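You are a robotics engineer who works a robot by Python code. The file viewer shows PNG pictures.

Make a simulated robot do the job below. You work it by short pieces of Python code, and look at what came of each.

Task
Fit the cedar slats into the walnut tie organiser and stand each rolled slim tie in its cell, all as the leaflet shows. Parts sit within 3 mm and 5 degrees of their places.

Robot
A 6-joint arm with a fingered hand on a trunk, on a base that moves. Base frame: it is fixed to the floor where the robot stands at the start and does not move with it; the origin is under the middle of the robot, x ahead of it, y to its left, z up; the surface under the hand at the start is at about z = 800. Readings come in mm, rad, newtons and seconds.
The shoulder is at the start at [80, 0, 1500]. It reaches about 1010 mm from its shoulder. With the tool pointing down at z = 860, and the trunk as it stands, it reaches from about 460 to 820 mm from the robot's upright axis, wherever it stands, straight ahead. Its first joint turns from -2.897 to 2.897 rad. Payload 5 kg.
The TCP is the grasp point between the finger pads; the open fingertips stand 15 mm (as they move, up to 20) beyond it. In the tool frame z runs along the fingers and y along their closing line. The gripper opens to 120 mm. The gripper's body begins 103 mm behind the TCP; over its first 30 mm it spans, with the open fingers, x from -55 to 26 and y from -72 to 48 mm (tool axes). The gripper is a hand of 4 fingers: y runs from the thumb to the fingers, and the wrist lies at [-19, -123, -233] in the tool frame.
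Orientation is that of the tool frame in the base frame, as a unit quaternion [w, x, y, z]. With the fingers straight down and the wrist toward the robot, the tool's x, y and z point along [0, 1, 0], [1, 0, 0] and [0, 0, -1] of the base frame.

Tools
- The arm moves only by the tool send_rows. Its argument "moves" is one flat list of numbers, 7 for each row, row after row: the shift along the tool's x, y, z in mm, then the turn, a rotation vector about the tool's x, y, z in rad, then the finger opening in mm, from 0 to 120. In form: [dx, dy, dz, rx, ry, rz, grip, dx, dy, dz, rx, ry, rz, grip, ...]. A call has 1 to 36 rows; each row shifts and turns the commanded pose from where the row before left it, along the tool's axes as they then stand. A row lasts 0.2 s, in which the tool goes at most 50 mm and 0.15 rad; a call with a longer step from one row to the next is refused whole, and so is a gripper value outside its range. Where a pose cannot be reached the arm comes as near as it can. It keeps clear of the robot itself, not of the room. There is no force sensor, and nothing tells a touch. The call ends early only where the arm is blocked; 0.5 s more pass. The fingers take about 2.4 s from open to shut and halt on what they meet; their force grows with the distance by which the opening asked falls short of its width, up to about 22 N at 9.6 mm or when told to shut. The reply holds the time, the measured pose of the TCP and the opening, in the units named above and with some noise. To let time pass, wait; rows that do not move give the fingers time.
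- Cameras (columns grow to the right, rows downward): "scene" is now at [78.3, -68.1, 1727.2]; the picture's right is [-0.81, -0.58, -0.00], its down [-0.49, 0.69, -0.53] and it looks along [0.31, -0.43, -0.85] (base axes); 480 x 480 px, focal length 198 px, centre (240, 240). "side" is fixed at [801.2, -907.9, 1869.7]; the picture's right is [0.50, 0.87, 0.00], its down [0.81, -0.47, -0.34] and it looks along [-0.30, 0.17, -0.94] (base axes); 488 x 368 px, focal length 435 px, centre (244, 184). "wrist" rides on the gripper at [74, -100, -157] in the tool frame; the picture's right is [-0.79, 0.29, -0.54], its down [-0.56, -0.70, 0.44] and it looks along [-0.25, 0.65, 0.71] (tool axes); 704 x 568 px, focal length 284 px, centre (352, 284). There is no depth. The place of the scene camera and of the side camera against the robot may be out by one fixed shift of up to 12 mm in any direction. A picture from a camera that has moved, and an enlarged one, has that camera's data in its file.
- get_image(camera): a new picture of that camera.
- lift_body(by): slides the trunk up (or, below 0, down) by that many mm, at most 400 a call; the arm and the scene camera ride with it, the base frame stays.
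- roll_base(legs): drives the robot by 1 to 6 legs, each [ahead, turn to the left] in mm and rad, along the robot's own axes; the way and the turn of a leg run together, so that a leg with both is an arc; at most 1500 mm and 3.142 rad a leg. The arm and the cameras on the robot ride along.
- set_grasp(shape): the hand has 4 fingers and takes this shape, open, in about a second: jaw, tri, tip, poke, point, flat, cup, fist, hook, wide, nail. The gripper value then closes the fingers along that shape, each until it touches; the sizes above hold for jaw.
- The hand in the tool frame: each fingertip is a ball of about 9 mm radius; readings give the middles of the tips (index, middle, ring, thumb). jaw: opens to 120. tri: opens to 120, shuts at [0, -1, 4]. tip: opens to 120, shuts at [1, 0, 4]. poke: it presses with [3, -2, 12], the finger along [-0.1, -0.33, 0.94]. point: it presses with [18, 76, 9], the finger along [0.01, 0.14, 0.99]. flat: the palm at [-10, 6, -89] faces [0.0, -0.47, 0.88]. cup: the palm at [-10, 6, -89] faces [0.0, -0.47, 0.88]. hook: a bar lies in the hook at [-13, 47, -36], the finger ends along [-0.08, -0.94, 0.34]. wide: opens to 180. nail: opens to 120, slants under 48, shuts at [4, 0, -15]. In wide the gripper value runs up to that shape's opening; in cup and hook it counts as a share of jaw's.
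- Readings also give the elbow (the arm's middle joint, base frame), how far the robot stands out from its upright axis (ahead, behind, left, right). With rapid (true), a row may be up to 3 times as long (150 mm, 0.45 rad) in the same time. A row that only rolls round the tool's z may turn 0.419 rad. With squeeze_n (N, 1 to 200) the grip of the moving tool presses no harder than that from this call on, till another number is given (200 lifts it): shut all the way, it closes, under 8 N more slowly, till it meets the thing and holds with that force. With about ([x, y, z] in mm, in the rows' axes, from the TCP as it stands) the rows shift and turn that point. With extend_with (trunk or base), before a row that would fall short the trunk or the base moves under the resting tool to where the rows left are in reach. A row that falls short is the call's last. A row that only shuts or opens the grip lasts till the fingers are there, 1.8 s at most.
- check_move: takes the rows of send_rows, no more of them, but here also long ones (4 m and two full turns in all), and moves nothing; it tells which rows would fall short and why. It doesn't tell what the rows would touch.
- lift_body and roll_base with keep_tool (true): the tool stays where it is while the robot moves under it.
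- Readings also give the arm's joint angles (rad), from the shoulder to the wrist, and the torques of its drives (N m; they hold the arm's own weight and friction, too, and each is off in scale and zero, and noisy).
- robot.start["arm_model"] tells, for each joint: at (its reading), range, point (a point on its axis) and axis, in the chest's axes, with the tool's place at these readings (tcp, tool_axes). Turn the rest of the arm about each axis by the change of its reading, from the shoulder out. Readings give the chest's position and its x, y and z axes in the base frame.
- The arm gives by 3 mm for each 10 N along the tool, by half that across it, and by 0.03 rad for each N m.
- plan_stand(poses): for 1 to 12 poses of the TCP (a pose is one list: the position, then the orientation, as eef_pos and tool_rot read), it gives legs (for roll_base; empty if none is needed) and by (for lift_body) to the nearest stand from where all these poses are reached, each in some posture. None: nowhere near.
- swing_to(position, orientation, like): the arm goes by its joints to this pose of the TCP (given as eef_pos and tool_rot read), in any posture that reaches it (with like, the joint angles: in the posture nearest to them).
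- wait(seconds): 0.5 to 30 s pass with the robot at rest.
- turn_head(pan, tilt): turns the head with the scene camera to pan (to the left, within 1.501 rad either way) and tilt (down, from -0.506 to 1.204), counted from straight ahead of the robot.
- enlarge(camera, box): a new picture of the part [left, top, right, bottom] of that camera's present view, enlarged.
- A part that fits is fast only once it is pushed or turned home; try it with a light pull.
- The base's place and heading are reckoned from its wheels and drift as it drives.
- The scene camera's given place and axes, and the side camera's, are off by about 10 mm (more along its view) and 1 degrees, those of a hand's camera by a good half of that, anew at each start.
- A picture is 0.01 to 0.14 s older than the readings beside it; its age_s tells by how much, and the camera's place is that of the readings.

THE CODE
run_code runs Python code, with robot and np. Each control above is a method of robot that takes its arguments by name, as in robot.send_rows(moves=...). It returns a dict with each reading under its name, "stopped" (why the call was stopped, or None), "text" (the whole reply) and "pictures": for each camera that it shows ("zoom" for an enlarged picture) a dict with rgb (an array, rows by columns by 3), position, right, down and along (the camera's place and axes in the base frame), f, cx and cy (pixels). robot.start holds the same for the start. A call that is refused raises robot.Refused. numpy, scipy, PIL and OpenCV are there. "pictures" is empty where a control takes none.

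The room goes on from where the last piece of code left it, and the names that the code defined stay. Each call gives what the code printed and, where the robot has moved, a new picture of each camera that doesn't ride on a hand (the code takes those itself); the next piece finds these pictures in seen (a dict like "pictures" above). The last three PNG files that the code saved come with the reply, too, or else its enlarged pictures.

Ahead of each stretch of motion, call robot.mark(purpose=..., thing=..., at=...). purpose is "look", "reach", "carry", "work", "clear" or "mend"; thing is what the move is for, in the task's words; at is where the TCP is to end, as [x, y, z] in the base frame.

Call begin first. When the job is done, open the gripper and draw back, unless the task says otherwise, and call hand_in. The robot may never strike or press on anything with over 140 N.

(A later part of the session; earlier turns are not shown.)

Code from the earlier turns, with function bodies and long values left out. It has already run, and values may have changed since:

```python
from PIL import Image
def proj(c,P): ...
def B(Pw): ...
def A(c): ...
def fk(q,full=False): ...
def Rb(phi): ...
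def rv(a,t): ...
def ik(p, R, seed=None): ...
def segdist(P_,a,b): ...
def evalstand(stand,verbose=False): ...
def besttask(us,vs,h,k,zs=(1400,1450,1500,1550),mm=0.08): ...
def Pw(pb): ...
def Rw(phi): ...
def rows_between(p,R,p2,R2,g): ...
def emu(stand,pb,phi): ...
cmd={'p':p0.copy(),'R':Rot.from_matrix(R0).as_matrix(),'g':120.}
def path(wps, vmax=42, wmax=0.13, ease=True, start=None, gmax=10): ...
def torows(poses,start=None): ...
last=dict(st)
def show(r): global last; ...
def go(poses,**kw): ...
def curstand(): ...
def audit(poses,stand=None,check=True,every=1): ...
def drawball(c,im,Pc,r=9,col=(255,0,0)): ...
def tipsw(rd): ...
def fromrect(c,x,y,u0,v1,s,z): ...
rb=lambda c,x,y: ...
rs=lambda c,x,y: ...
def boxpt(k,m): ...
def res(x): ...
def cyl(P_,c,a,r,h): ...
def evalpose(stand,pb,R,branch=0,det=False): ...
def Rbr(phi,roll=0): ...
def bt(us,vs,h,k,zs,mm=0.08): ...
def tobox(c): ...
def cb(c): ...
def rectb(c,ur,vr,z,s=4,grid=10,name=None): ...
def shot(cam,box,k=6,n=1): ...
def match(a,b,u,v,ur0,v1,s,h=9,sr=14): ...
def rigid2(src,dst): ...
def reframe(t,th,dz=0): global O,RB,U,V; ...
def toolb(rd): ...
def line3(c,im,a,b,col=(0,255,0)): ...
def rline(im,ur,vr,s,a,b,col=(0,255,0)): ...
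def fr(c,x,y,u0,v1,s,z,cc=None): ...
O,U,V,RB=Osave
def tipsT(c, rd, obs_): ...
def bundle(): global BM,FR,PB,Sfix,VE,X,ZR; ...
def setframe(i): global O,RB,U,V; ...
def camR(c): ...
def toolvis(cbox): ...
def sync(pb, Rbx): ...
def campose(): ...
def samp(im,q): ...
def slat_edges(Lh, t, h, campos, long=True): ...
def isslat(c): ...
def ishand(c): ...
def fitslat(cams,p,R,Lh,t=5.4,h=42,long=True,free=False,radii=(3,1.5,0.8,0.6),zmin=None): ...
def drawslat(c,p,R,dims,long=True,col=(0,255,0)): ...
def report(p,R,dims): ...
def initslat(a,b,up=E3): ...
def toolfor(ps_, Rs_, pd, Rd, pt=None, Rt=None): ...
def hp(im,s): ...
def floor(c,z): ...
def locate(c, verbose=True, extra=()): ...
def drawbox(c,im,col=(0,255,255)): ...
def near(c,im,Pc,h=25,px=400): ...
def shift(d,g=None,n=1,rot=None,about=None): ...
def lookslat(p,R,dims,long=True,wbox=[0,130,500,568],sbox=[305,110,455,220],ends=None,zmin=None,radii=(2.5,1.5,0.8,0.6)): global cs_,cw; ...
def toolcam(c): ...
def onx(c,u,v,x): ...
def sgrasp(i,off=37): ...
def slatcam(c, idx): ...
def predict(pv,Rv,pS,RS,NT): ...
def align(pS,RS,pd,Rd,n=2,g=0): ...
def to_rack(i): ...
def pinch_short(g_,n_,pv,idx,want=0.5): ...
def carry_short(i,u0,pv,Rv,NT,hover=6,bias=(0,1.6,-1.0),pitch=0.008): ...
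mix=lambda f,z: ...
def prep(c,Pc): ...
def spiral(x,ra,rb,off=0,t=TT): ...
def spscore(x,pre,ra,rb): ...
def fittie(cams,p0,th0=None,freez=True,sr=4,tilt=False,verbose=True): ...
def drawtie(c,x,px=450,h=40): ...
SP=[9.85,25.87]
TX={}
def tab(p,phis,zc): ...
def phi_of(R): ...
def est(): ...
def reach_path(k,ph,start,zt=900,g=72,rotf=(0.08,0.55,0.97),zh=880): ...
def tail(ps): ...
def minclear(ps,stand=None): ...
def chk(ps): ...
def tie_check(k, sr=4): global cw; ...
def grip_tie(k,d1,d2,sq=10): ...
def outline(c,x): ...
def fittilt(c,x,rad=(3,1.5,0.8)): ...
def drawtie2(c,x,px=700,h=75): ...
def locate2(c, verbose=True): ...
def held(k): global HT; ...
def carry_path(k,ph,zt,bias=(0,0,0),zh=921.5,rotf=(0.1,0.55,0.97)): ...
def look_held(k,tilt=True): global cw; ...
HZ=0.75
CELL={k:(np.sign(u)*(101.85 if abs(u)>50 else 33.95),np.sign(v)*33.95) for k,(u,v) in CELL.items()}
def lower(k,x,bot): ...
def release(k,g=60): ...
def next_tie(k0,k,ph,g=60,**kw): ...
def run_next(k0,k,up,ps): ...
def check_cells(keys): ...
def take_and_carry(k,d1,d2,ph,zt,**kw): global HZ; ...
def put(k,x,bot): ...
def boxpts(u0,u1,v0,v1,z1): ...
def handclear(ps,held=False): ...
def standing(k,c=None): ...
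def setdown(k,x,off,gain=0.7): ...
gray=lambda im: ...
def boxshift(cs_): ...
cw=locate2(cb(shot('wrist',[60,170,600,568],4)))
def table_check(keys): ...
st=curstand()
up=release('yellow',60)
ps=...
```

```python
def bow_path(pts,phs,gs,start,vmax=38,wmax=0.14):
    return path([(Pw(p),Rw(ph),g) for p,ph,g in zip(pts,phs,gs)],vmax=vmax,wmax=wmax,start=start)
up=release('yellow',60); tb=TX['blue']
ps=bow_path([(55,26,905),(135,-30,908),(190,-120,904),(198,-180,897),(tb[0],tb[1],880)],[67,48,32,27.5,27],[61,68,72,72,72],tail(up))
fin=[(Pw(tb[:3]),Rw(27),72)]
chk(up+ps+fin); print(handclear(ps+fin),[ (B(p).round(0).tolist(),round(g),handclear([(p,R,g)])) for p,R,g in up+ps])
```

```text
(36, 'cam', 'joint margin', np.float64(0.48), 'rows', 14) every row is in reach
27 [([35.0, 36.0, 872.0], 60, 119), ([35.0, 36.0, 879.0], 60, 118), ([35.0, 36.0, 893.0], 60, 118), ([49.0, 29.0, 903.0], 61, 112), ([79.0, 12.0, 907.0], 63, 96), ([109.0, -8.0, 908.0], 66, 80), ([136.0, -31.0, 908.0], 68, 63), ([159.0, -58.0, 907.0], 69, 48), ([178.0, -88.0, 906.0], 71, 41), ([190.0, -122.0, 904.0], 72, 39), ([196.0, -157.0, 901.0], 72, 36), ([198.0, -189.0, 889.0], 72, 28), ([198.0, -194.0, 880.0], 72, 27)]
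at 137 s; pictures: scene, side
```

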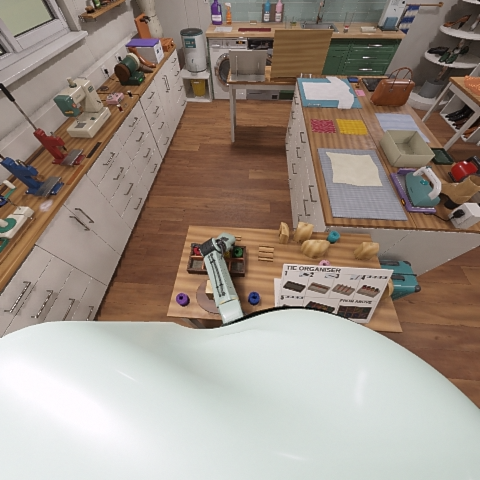

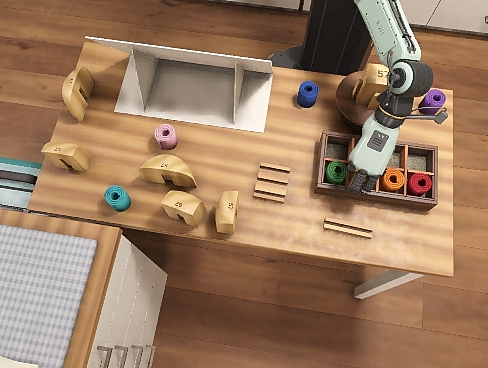

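```python
d1,d2=run_next('yellow','blue',up,ps); check_cells(['red','orange','yellow','green'])
```

```text
t 139.5 stopped None box [ 35.2  34.1 893.6] err(box) [-0.18 -1.81  0.19] rot err [-0.001  0.006  0.001] w 59.7 
 q [-0.948, 0.171, 0.0, 1.422, -0.464, -1.134, 0.85] chest [65.2, -184.6, 1551.9] 
 tips [[11.9, 38.4, 5.0], [-10.9, 39.3, 5.2], [-33.0, -7.9, -65.8], [0.4, -40.9, 3.6]]
t 141.9 stopped None box [ 198.2 -195.4  880.5] err(box) [ 0.26 -1.33  0.5 ] rot err [0.003 0.002 0.003] w 71.5 
 q [-0.916, -0.325, 0.0, 1.89, -0.641, -1.503, 1.491] chest [65.7, -184.9, 1551.9] 
 tips [[11.7, 44.4, 5.4], [-11.0, 45.1, 6.1], [-33.0, -7.9, -65.8], [0.4, -46.7, 4.4]]
  views [([198.37, -194.74, 860.22, 0.57], np.float64(1.0))] -> [ 198.37 -194.74  860.22    0.57] 0
tie from TCP by wrist camera [ -1.17   1.22 -19.9 ]  by readings [ -0.95   1.6  -19.9 ]
red off cell [0.6  0.08] score 0.98
orange off cell [-0.45  0.75] score 0.96
yellow off cell [-0.45  0.67] score 0.95
green off cell [ 0.28 -0.21] score 1.0
at 142 s; pictures: scene, side, a.png, c.png
```

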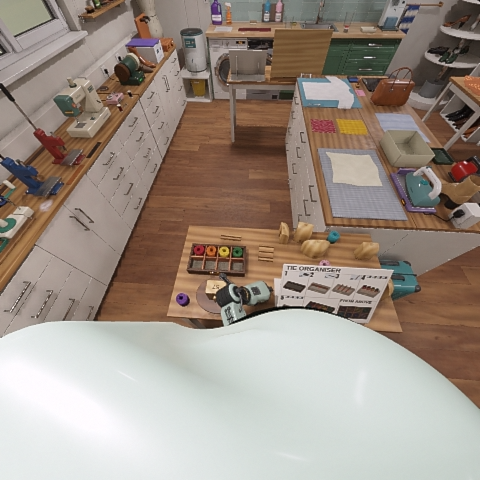

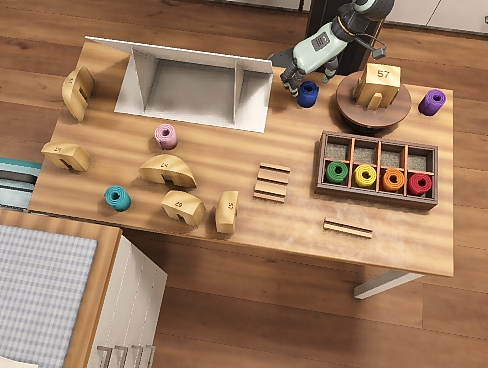

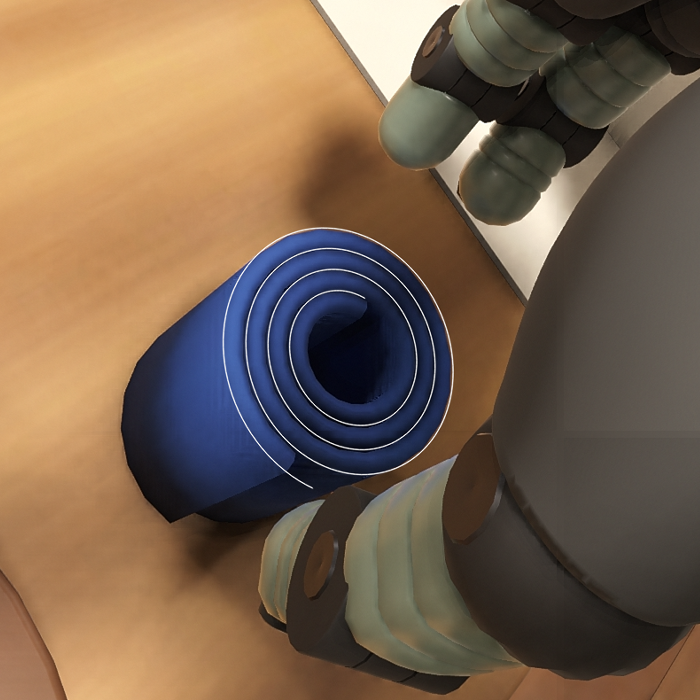

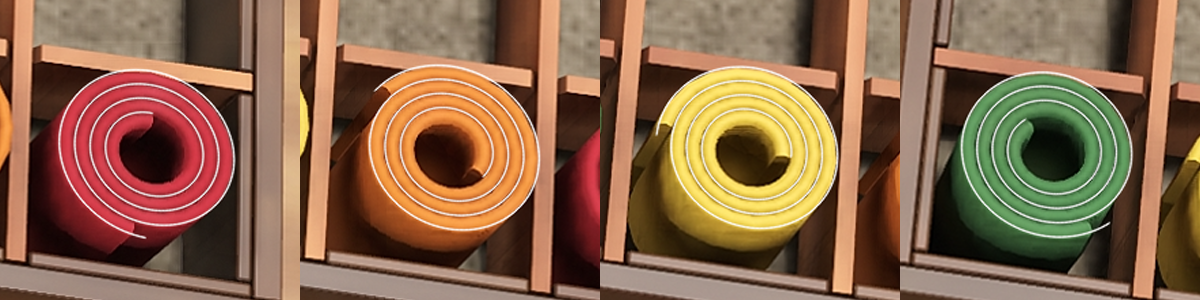

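```python
def take(k,d1,d2):
    global HZ
    d1,d2=grip_tie(k,d1,d2)
    assert 42<last['gripper_width']<56 and np.linalg.norm(d1[:2])<3.5
    HZ=0.5*(d1[2]+d2[2]); x=held(k); Image.fromarray(drawtie2(cw,x)).save('b.png')
    pe,Re=est(); sync(np.r_[TX[k][:2]-0.5*(d1[:2]+d2[:2]),pe[2]],Re)
def carry(k,ps):
    chk(ps); m=minclear(ps); h=handclear(ps,True); print('hand',h)
    assert not isinstance(m[0],str) and m[0]>20 and h>15
    assert robot.check_move(moves=torows(ps[:36]))['text'].startswith('every row')
    robot.mark(purpose='carry',thing=k+' tie',at=[float(x) for x in Pw((*CELL[k],871.5))])
    r=go(ps); assert not r['stopped']
    return look_held(k)
take('blue',d1,d2)
p1=B(cmd['p']); cb_=CELL['blue']
ps=path([(Pw((p1[0],p1[1],p1[2]+22)),cmd['R'],0),(Pw((192,-150,918)),Rw(27),0),(Pw((150,-80,932)),Rw(29),0),(Pw((60,-44,934)),Rw(33),0),(Pw((-20,-35,931)),Rw(36),0),(Pw((*cb_,921.5)),Rw(36),0)],vmax=36,wmax=0.135)
print([(B(p).round(0).tolist(),handclear([(p,R,g)],True)) for p,R,g in ps])
x,bot=carry('blue',ps)
```

```text
t 142.7 stopped None box [ 196.3 -194.5  857.6] err(box) [-0.55 -1.79 -2.  ] rot err [0.001 0.003 0.003] w 64.3 
 q [-0.918, -0.309, 0.0, 1.817, -0.644, -1.457, 1.525] chest [65.0, -184.7, 1551.9] 
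 tips [[10.8, 41.0, 5.2], [-11.6, 40.7, 5.5], [-32.8, -8.2, -65.4], [0.0, -41.9, 3.7]]
t 144.4 stopped None box [ 196.2 -194.4  857.6] err(box) [-0.62 -1.71 -2.  ] rot err [0.001 0.003 0.003] w 45.1 
 q [-0.918, -0.311, 0.0, 1.817, -0.644, -1.456, 1.525] chest [65.3, -184.8, 1551.9] 
 tips [[11.4, 29.9, 4.8], [-11.3, 31.0, 5.1], [-32.8, -8.5, -72.2], [0.2, -35.7, 3.4]]
  views [([198.61, -194.24, 860.81, 0.91], np.float64(0.95))] -> [ 198.61 -194.24  860.81    0.91] 0
tie from TCP by wrist camera [-0.55 -0.25  2.4 ]  by readings [0.22 0.11 2.4 ]
  tilt [-0.012 -0.01 ] n 42
{'p': array([-0.017, -0.703, -2.401]), 'th': np.float64(0.33868342228033244), 'tilt0': array([-0.004, -0.016,  0.   ])}
[([198.0, -194.0, 875.0], 34), ([196.0, -178.0, 903.0], 35), ([192.0, -149.0, 918.0], 42), ([180.0, -119.0, 926.0], 40), ([161.0, -91.0, 931.0], 40), ([135.0, -70.0, 933.0], 46), ([105.0, -56.0, 934.0], 57), ([73.0, -47.0, 934.0], 66), ([40.0, -41.0, 934.0], 70), ([6.0, -37.0, 933.0], 76), ([-26.0, -34.0, 928.0], 90), ([-34.0, -34.0, 922.0], 94)]
(46, 'hand', 'joint margin', np.float64(0.33), 'rows', 12) every row is in reach
hand 34
t 147.4 stopped None box [-35.9 -34.3 923. ] err(box) [-1.9  -0.36  1.5 ] rot err [ 0.004 -0.005 -0.004] w 44.7 
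 q [-1.239, 0.276, 0.0, 1.361, -0.653, -1.663, 1.583] chest [64.9, -185.0, 1551.9] 
 tips [[11.4, 29.9, 4.8], [-11.3, 31.0, 5.1], [-33.0, -5.3, -78.3], [-0.1, -35.3, 4.5]]
  felt 20 edges 150 corr [-2.641  0.245 -0.639 -0.004  0.004 -0.001]
  tilt [-0.015 -0.016] n 38
tool [-35.72 -34.34 923.23] cmd [-33.95 -33.95 921.5 ] top [-36.2  -34.31 925.63] bottom [-35.24 -35.2  865.85] cell (np.float64(-33.95), np.float64(-33.95)) in hand [ 0.3  -0.36 -2.4 ]
at 147 s; pictures: scene, side, b.png, a.png
```

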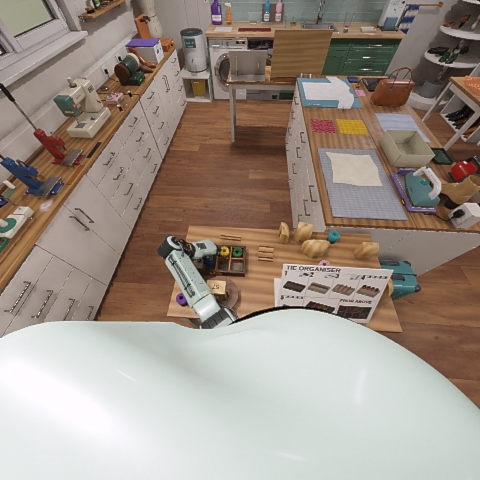

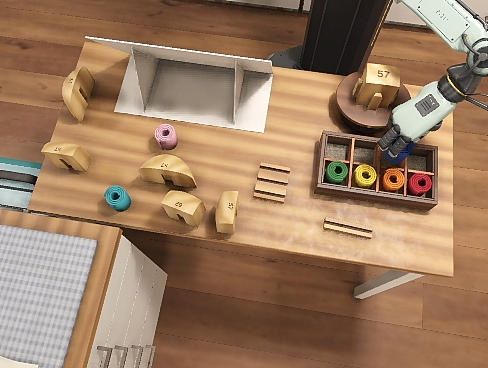

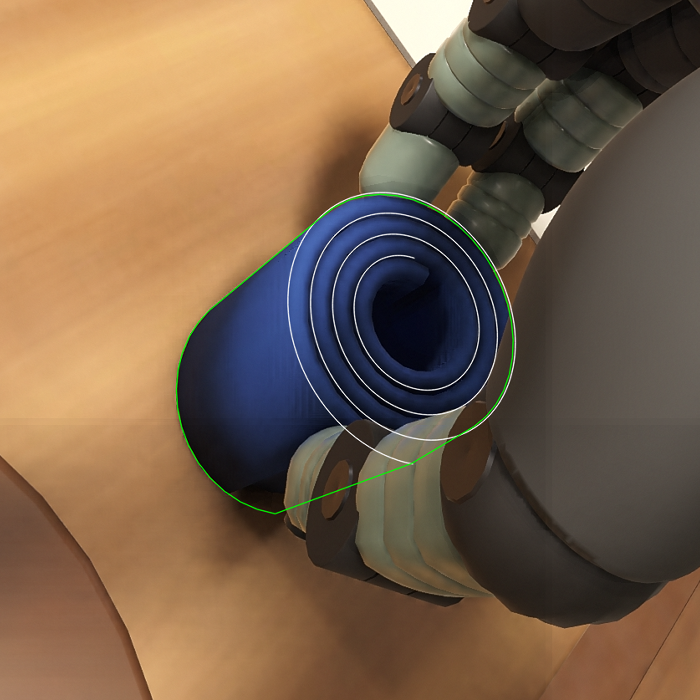

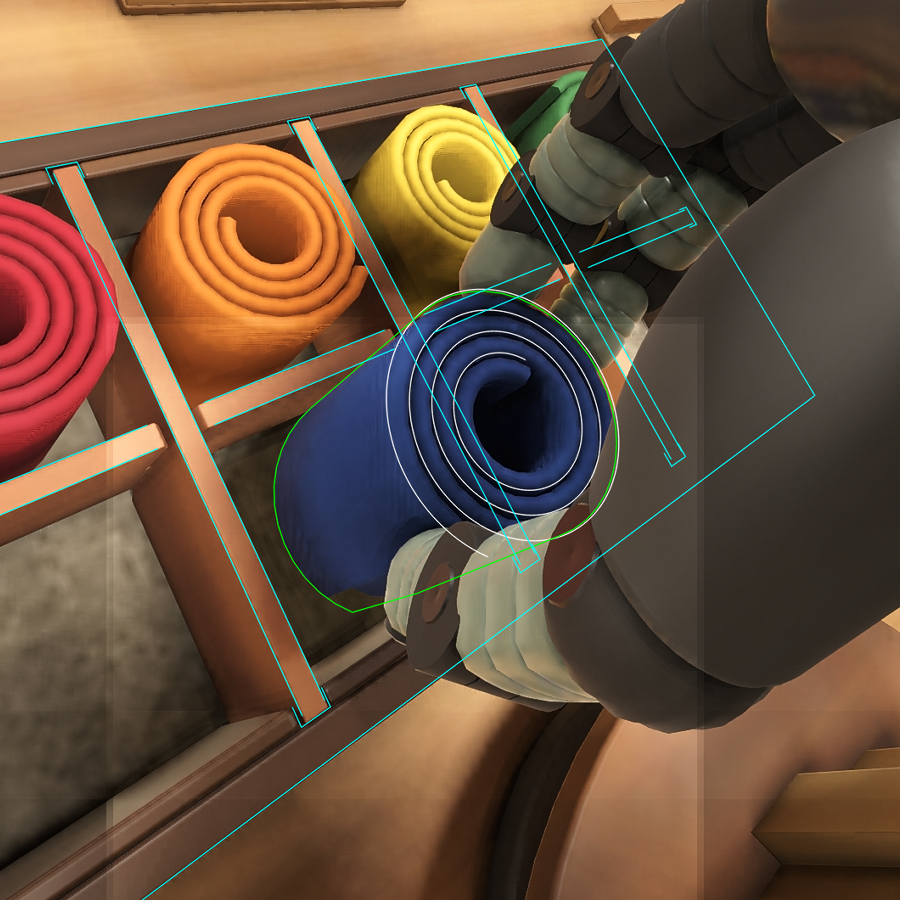

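```python
off=0.7*(bot[:2]-x[:2]); x,bot=lower('blue',x,bot)
```

```text
t 148.9 stopped None box [-33.7 -32.1 872.8] err(box) [-1.32  0.91  1.15] rot err [ 0.004 -0.005 -0.004] w 44.7 
 q [-1.234, 0.293, 0.0, 1.189, -0.649, -1.536, 1.674] chest [65.5, -184.7, 1551.9] 
 tips [[11.4, 29.9, 4.8], [-11.3, 31.0, 5.1], [-33.0, -5.3, -78.3], [-0.1, -35.3, 4.5]]
  felt 17 edges 91 corr [-1.423  0.223  0.381 -0.003  0.001  0.   ]
tool [-34.26 -32.65 872.68] cmd [-32.37 -32.97 871.65] top [-34.74 -32.63 875.08] bottom [-34.74 -32.63 815.28] cell (np.float64(-33.95), np.float64(-33.95)) in hand [ 0.3  -0.37 -2.4 ]
at 149 s; pictures: scene, side, a.png
```

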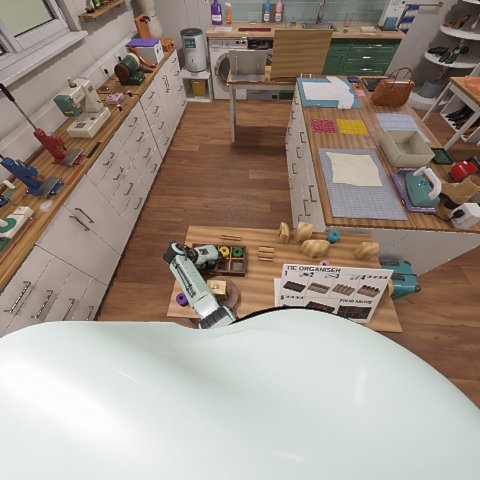

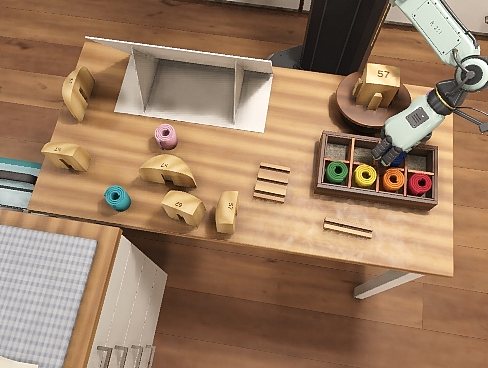

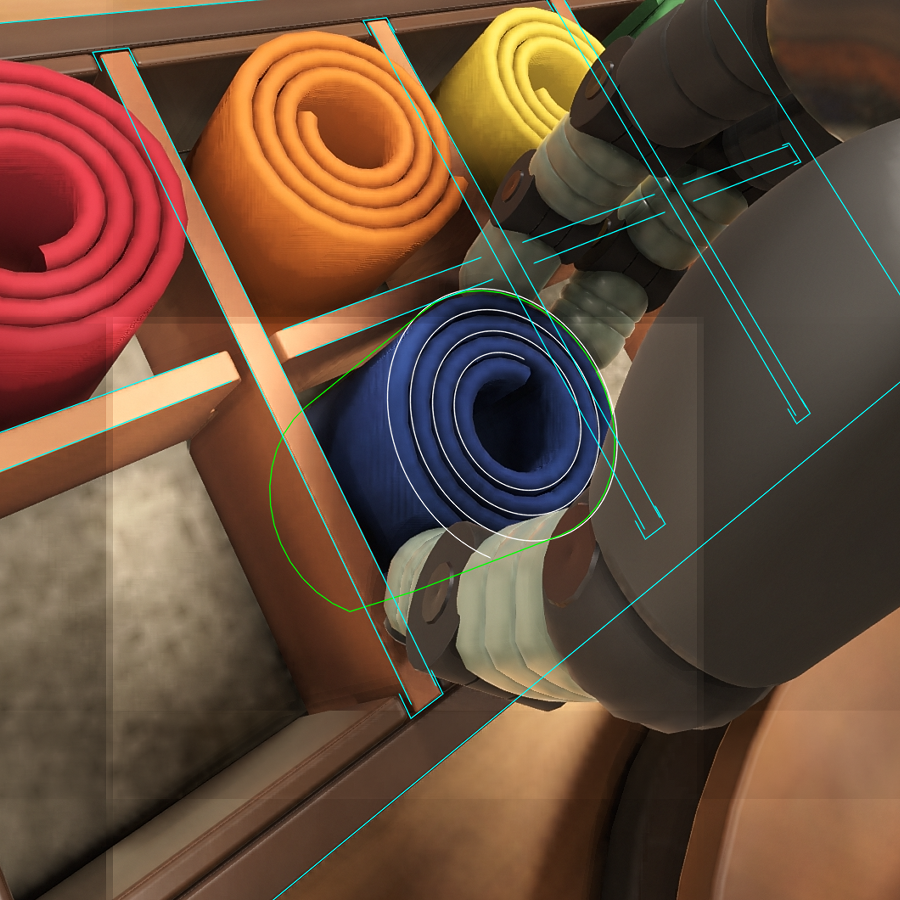

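```python
d=np.array([0.35,-0.8,-2.2]); r=go(shift(d*[1,1,0.3])+shift(d)); x,bot=look_held('blue',tilt=False); standing('blue')
```

```text
t 149.5 stopped None box [-33.8 -34.1 870.8] err(box) [-1.82 -0.34  1.35] rot err [ 0.002 -0.003 -0.004] w 44.7 
 q [-1.236, 0.29, 0.0, 1.19, -0.649, -1.534, 1.677] chest [65.4, -184.8, 1551.9] 
 tips [[11.4, 29.9, 4.8], [-11.3, 31.0, 5.1], [-33.0, -5.3, -78.3], [-0.1, -35.3, 4.5]]
  felt 14 edges 88 corr [-1.229  0.107 -1.177 -0.004 -0.001  0.001]
tool [-33.61 -33.95 871.65] cmd [-32.02 -33.77 869.45] top [-34.11 -33.91 874.05] bottom [-34.11 -33.91 814.25] cell (np.float64(-33.95), np.float64(-33.95)) in hand [ 0.33 -0.38 -2.4 ]
blue standing, off cell [1.26 0.05] score 0.99
at 150 s; pictures: scene, side, a.png
```

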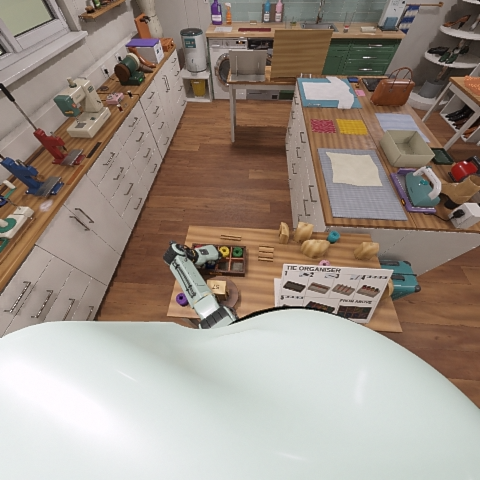

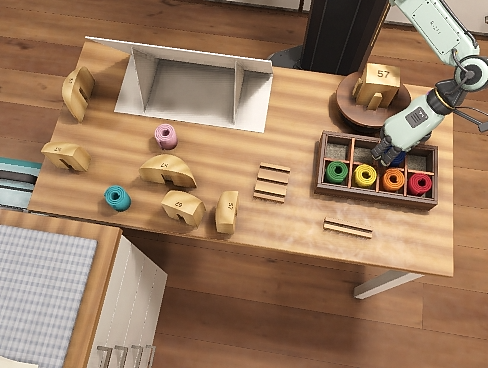

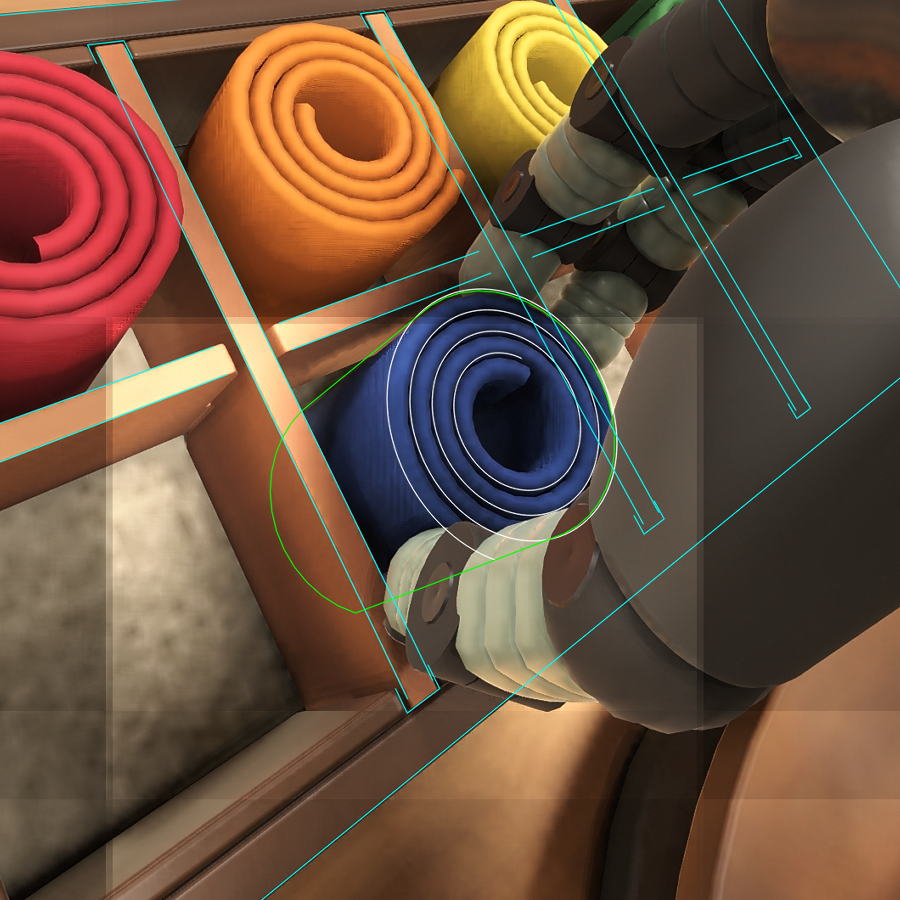

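```python
up=release('blue',60); k='purple'
for ph in (20,36,50,60,70,80,90):
    ps=reach_path(k,ph,tail(up),zt=905); ps2=ps+[(Pw(TX[k][:3]),Rw(ph),72)]
    t=robot.check_move(moves=torows((up+ps2)[:36]))['text'].split('\n')[0][:200]
    print(ph,minclear(ps2),handclear(ps2),handclear(ps2[-2:]),t)
```

```text
20 (35, 'hand', 'joint margin', np.float64(0.04), 'rows', 9) 19 42 every row is in reach
36 (34, 'hand', 'joint margin', np.float64(0.13), 'rows', 9) 22 49 every row is in reach
50 (35, 'hand', 'joint margin', np.float64(0.24), 'rows', 9) 24 58 every row is in reach
60 (35, 'hand', 'joint margin', np.float64(0.32), 'rows', 9) 27 60 every row is in reach
70 (35, 'hand', 'joint margin', np.float64(0.39), 'rows', 9) 30 63 every row is in reach
80 (36, 'hand', 'joint margin', np.float64(0.4), 'rows', 9) 34 68 every row is in reach
90 (38, 'hand', 'joint margin', np.float64(0.4), 'rows', 10) 37 74 every row is in reach
at 150 s; pictures: scene, side
```

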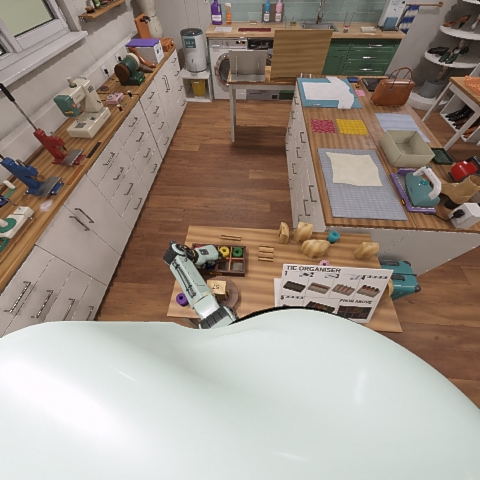

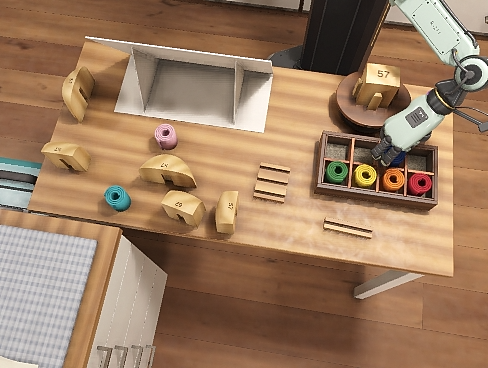

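```python
r=go(shift((-0.3,0.2,-0.8)))
up=release('blue',60); tp=TX['purple']
ps=bow_path([(-50,-46,905),(-108,-115,907),(-136,-200,898),(tp[0],tp[1],880)],[37,44,49.5,50],[61,69,72,72],tail(up))
fin=[(Pw(tp[:3]),Rw(50),72)]
chk(up+ps+fin); h=handclear(ps+fin); print(h); assert h>25
d1,d2=run_next('blue','purple',up,ps); check_cells(['orange','yellow','blue'])
```

```text
t 149.9 stopped None box [-34.1 -34.1 870.7] err(box) [-1.73 -0.58  2.05] rot err [ 0.003  0.002 -0.004] w 44.7 
 q [-1.234, 0.291, 0.0, 1.189, -0.648, -1.532, 1.676] chest [65.1, -184.7, 1551.9] 
 tips [[11.4, 29.9, 4.8], [-11.3, 31.0, 5.1], [-33.0, -5.3, -78.3], [-0.1, -35.3, 4.5]]
(55, 'hand', 'joint margin', np.float64(0.26), 'rows', 12) every row is in reach
48
t 151.7 stopped None box [-32.5 -35.1 891. ] err(box) [-0.2  -1.53  1.35] rot err [ 0.004  0.001 -0.004] w 62.0 
 q [-1.234, 0.278, 0.0, 1.267, -0.649, -1.587, 1.635] chest [65.0, -184.5, 1551.9] 
 tips [[11.0, 41.4, 5.0], [-10.9, 39.9, 5.5], [-33.1, -7.8, -66.3], [0.1, -40.7, 4.3]]
t 153.8 stopped None box [-141.7 -219.3  879.9] err(box) [-1.95  0.29 -0.1 ] rot err [ 0.004 -0.004 -0.008] w 71.2 
 q [-1.705, 0.133, 0.0, 1.433, -0.632, -1.742, 1.808] chest [65.7, -184.9, 1551.9] 
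 tips [[11.1, 43.5, 5.0], [-10.3, 44.7, 5.6], [-32.9, -8.1, -65.8], [-0.1, -46.4, 4.4]]
  views [([-139.93, -218.81, 860.69, -2.42], np.float64(1.0))] -> [-139.93 -218.81  860.69   -2.42] 0
tie from TCP by wrist camera [  1.53  -0.05 -20.5 ]  by readings [  1.83  -0.56 -20.5 ]
orange off cell [-0.43  0.74] score 0.96
yellow off cell [-0.45  0.66] score 0.95
blue off cell [ 1.12 -0.21] score 0.99
at 154 s; pictures: scene, side, a.png, c.png
```

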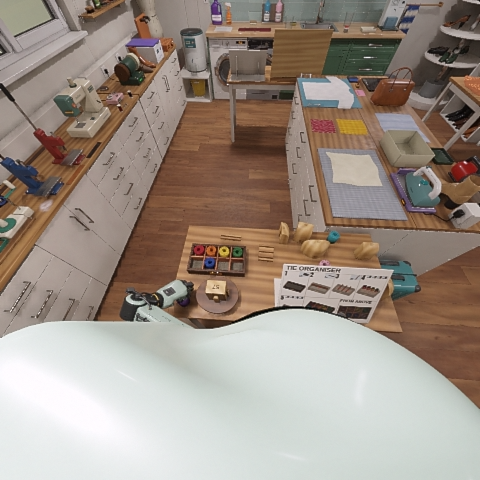

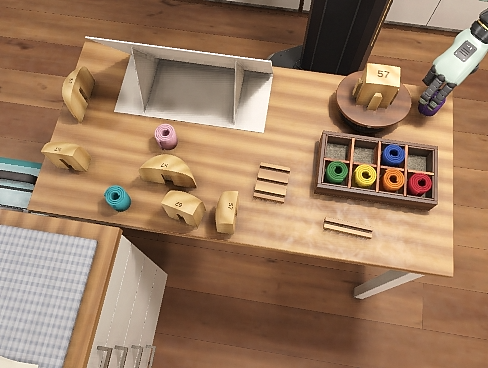

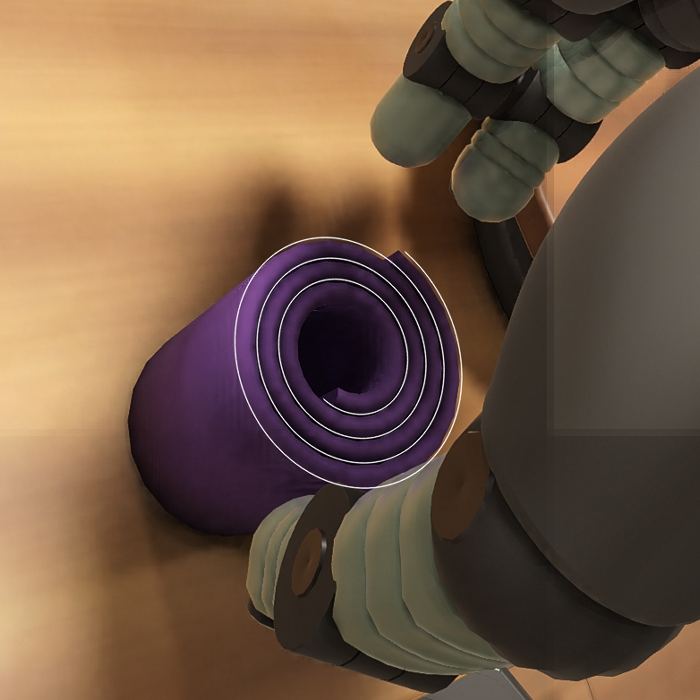

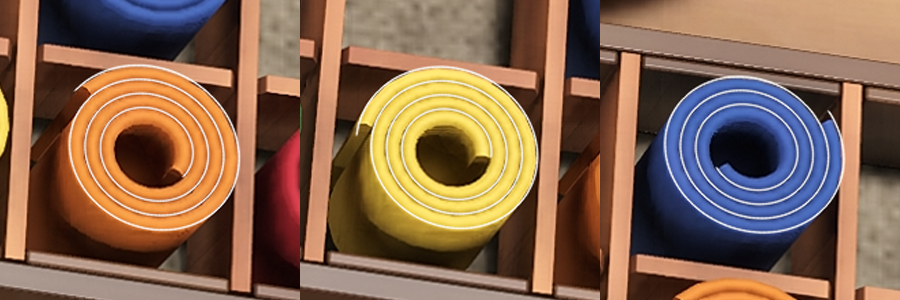

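```python
def tieclear(ps,keys):
    # least gap between the carried tie and the ties already standing
    m=1e9; P=np.array([B(cmd['p'])]+[B(p) for p,R,g in ps]); t=np.linspace(0,len(P)-1,len(P)*8); P=np.stack([np.interp(t,np.arange(len(P)),P[:,i]) for i in range(3)],1)
    for k in keys:
        dh=np.linalg.norm(P[:,:2]-CELL[k],axis=1)-53; dz=P[:,2]-61-874
        m=min(m,np.where((dh>0)&(dz>0),np.hypot(dh,dz),np.maximum(dh,dz)).min())
    return round(m,1)
up_=np.array([0,0,0.9])
take('purple',d1+up_,d2+up_)
p1=B(cmd['p']); cp=CELL['purple']
ps=path([(Pw((p1[0],p1[1],p1[2]+22)),cmd['R'],0),(Pw((-132,-175,926)),Rw(49),0),(Pw((-88,-95,949)),Rw(46),0),(Pw((-20,-50,950)),Rw(43),0),(Pw((27,-35.5,943)),Rw(42),0),(Pw((*cp,921.5)),Rw(42),0)],vmax=36,wmax=0.135)
print([(B(p).round(0).tolist(),handclear([(p,R,g)],True)) for p,R,g in ps]); tc=tieclear(ps,['red','orange','yellow','green','blue']); print('ties',tc); assert tc>7
x,bot=carry('purple',ps)
```

```text
t 154.7 stopped None box [-140.5 -220.2  859.2] err(box) [-2.35 -0.37 -0.7 ] rot err [ 0.004 -0.004 -0.008] w 64.0 
 q [-1.702, 0.134, 0.0, 1.368, -0.625, -1.689, 1.843] chest [65.5, -184.6, 1551.9] 
 tips [[11.3, 41.7, 5.3], [-11.1, 40.9, 5.5], [-32.8, -7.4, -66.6], [-0.2, -41.6, 3.8]]
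t 156.2 stopped None box [-140.7 -220.   859.2] err(box) [-2.62 -0.2  -0.7 ] rot err [ 0.006 -0.003 -0.008] w 45.7 
 q [-1.702, 0.136, 0.0, 1.367, -0.625, -1.689, 1.843] chest [65.4, -184.8, 1551.9] 
 tips [[11.2, 31.4, 5.2], [-11.2, 30.4, 5.6], [-32.7, -8.1, -70.9], [-0.1, -33.2, 3.4]]
  views [([-138.38, -217.33, 860.59, -2.1], np.float64(0.89))] -> [-138.38 -217.33  860.59   -2.1 ] 0
tie from TCP by wrist camera [0.32 1.69 0.3 ]  by readings [-0.04 -0.06  0.3 ]
  tilt [-0.012 -0.008] n 46
{'p': array([ 1.033,  1.323, -0.302]), 'th': np.float64(-3.1966927805674223), 'tilt0': array([ 0.004, -0.014, -0.   ])}
[([-140.0, -220.0, 877.0], 58), ([-138.0, -205.0, 906.0], 63), ([-132.0, -177.0, 925.0], 62), ([-121.0, -146.0, 938.0], 56), ([-105.0, -117.0, 946.0], 55), ([-84.0, -90.0, 949.0], 63), ([-56.0, -69.0, 950.0], 75), ([-26.0, -53.0, 950.0], 75), ([7.0, -41.0, 948.0], 71), ([32.0, -34.0, 932.0], 70), ([34.0, -34.0, 922.0], 68)]
ties 4.5
Traceback (most recent call last):
  File "code108", line 12, in <module>
    print([(B(p).round(0).tolist(),handclear([(p,R,g)],True)) for p,R,g in ps]); tc=tieclear(ps,['red','orange','yellow','green','blue']); print('ties',tc); assert tc>7
                                                                                                                                                                    ^^^^
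AssertionError
at 156 s; pictures: scene, side, a.png, b.png
```

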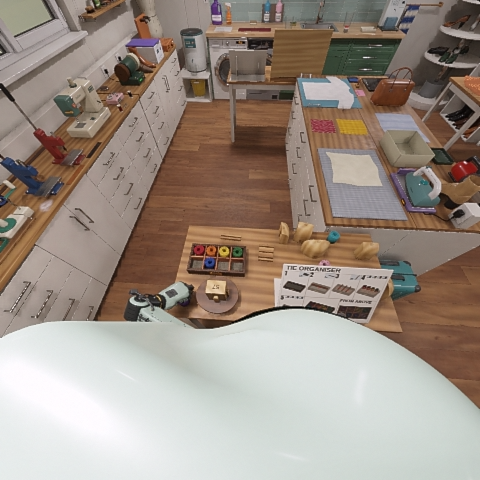

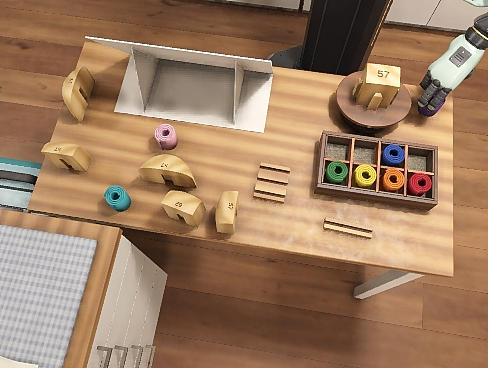

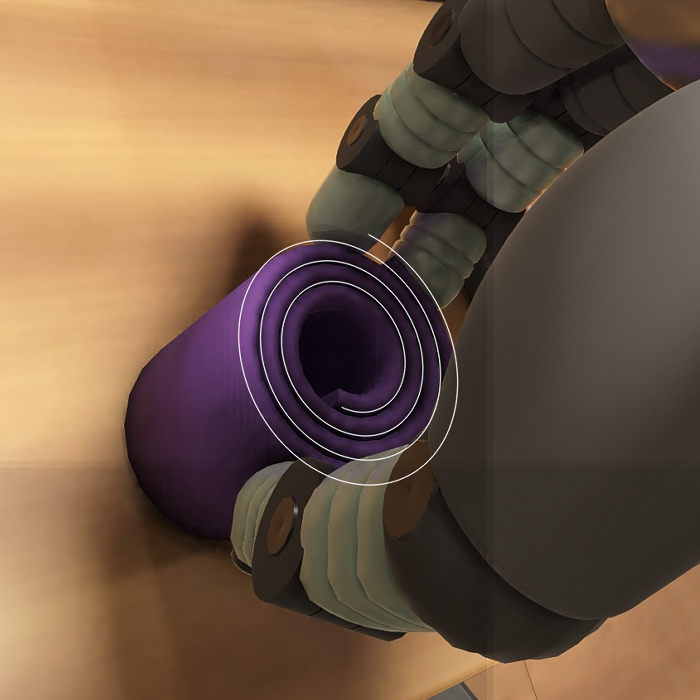

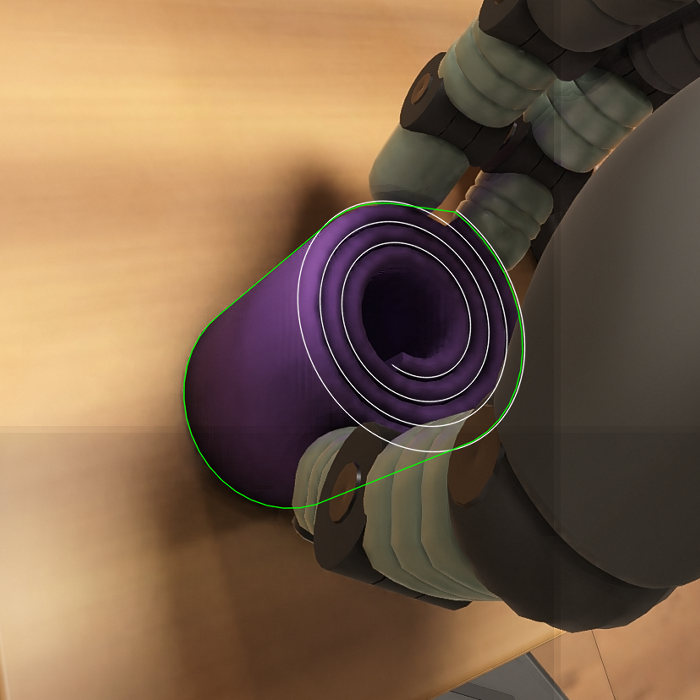

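```python
ps=path([(Pw((p1[0],p1[1],p1[2]+22)),cmd['R'],0),(Pw((-132,-175,926)),Rw(49),0),(Pw((-88,-95,950)),Rw(46),0),(Pw((-20,-52,953)),Rw(43),0),(Pw((29,-36,948)),Rw(42),0),(Pw((cp[0]+1,cp[1]-1,924)),Rw(42),0)],vmax=33,wmax=0.135)
print([B(p).round(0).tolist() for p,R,g in ps]); tc=tieclear(ps,['red','orange','yellow','green','blue']); print('ties',tc); assert tc>8
x,bot=carry('purple',ps)
```

```text
[[-140.0, -220.0, 876.0], [-138.0, -208.0, 903.0], [-134.0, -183.0, 922.0], [-125.0, -155.0, 935.0], [-112.0, -128.0, 943.0], [-94.0, -102.0, 949.0], [-72.0, -81.0, 951.0], [-45.0, -64.0, 953.0], [-16.0, -50.0, 953.0], [14.0, -40.0, 951.0], [34.0, -35.0, 933.0], [35.0, -35.0, 924.0]]
ties 9.0
(68, 'hand', 'joint margin', np.float64(0.22), 'rows', 12) every row is in reach
hand 54
t 159.1 stopped None box [ 34.7 -32.3 923.6] err(box) [-0.25  2.66 -0.4 ] rot err [-0.007  0.002  0.007] w 45.2 
 q [-1.101, 0.138, 0.0, 1.555, -0.627, -1.559, 1.347] chest [65.7, -184.4, 1551.9] 
 tips [[11.2, 31.4, 5.2], [-11.2, 30.4, 5.6], [-32.4, -4.9, -78.7], [-0.1, -33.2, 3.4]]
  felt 19 edges 241 corr [-1.17   0.362 -0.431 -0.002 -0.     0.001]
  tilt [-0.012  0.023] n 44
tool [ 34.73 -32.95 923.52] cmd [ 34.95 -34.95 924.  ] top [ 35.03 -31.22 923.81] bottom [ 33.66 -31.91 864.03] cell (np.float64(33.95), np.float64(-33.95)) in hand [ 1.07  1.39 -0.3 ]
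at 159 s; pictures: scene, side, a.png
```

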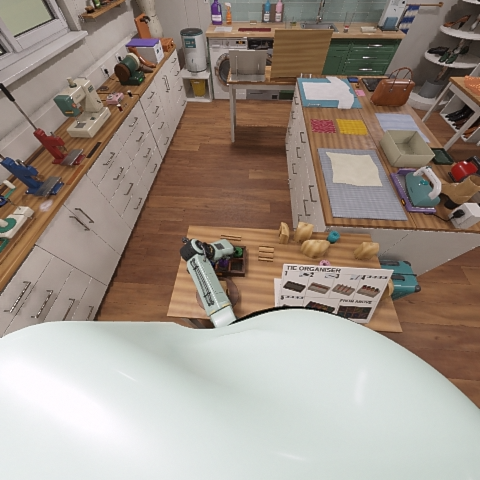

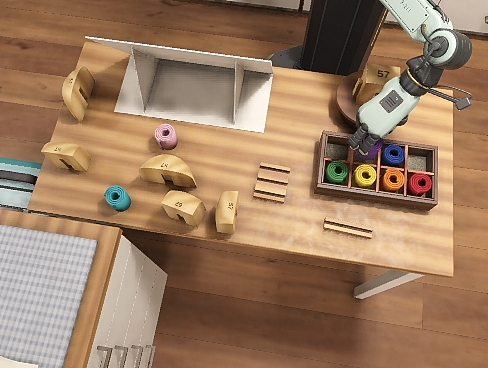

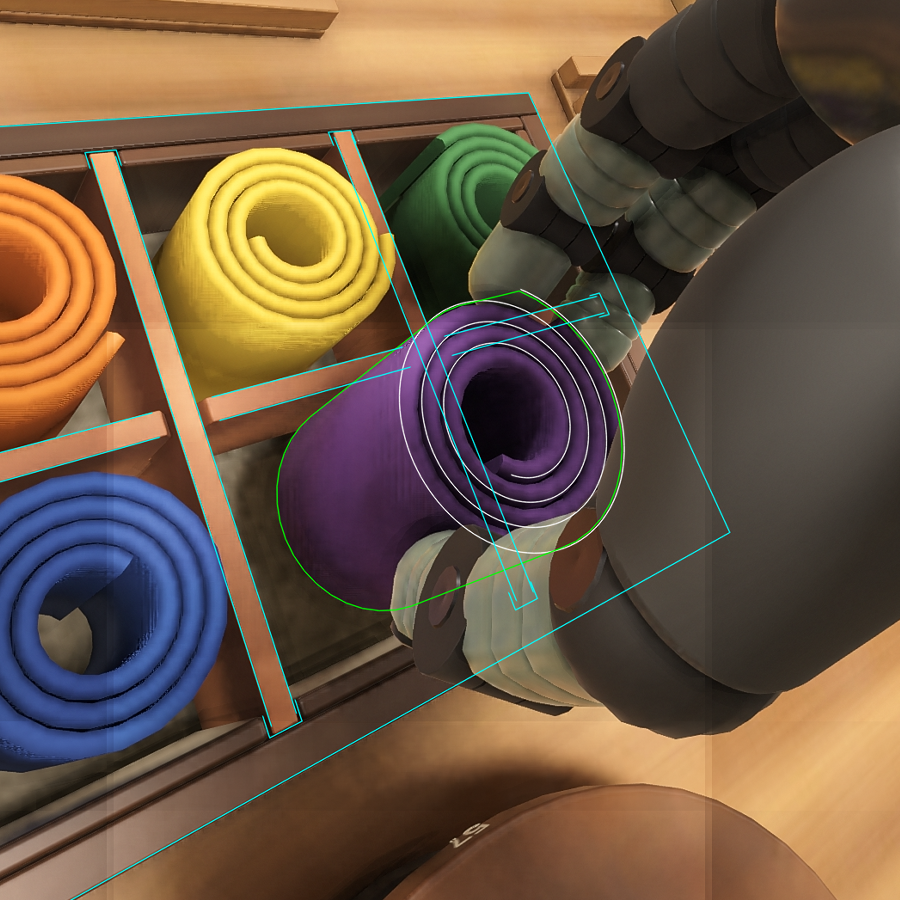

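```python
x,bot=put('purple',x,bot)
```

```text
t 160.7 stopped None box [ 33.1 -33.7 875.7] err(box) [-1.7   3.51 -0.27] rot err [-0.007  0.002  0.007] w 44.8 
 q [-1.107, 0.141, 0.0, 1.41, -0.634, -1.449, 1.433] chest [65.5, -184.8, 1551.9] 
 tips [[11.2, 31.4, 5.2], [-11.2, 30.4, 5.6], [-32.4, -4.9, -78.7], [-0.1, -33.2, 3.4]]
  felt 17 edges 231 corr [-0.25   0.591 -1.063 -0.001  0.     0.001]
tool [ 33.8  -35.12 876.71] cmd [ 34.83 -37.2  875.97] top [ 34.14 -33.59 877.  ] bottom [ 34.14 -33.59 817.2 ] cell (np.float64(33.95), np.float64(-33.95)) in hand [ 0.9   1.28 -0.3 ]
last step [ 0.54  0.09 -4.5 ]
t 161.4 stopped None box [ 34.4 -36.2 871.7] err(box) [-0.96  0.86  0.23] rot err [-0.005  0.003  0.007] w 44.8 
 q [-1.107, 0.141, 0.0, 1.398, -0.635, -1.436, 1.442] chest [65.3, -184.7, 1551.9] 
 tips [[11.2, 30.4, 5.2], [-11.2, 30.4, 5.6], [-32.4, -4.9, -78.7], [-0.1, -33.2, 3.4]]
  felt 16 edges 228 corr [-1.817  0.735 -1.469 -0.    -0.     0.001]
tool [ 34.21 -35.79 872.34] cmd [ 35.37 -37.11 871.47] top [ 34.49 -34.37 872.63] bottom [ 34.49 -34.37 812.83] cell (np.float64(33.95), np.float64(-33.95)) in hand [ 0.86  1.17 -0.3 ]
purple standing, off cell [ 0.94 -0.39] score 0.9
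at 161 s; pictures: scene, side, a.png
```

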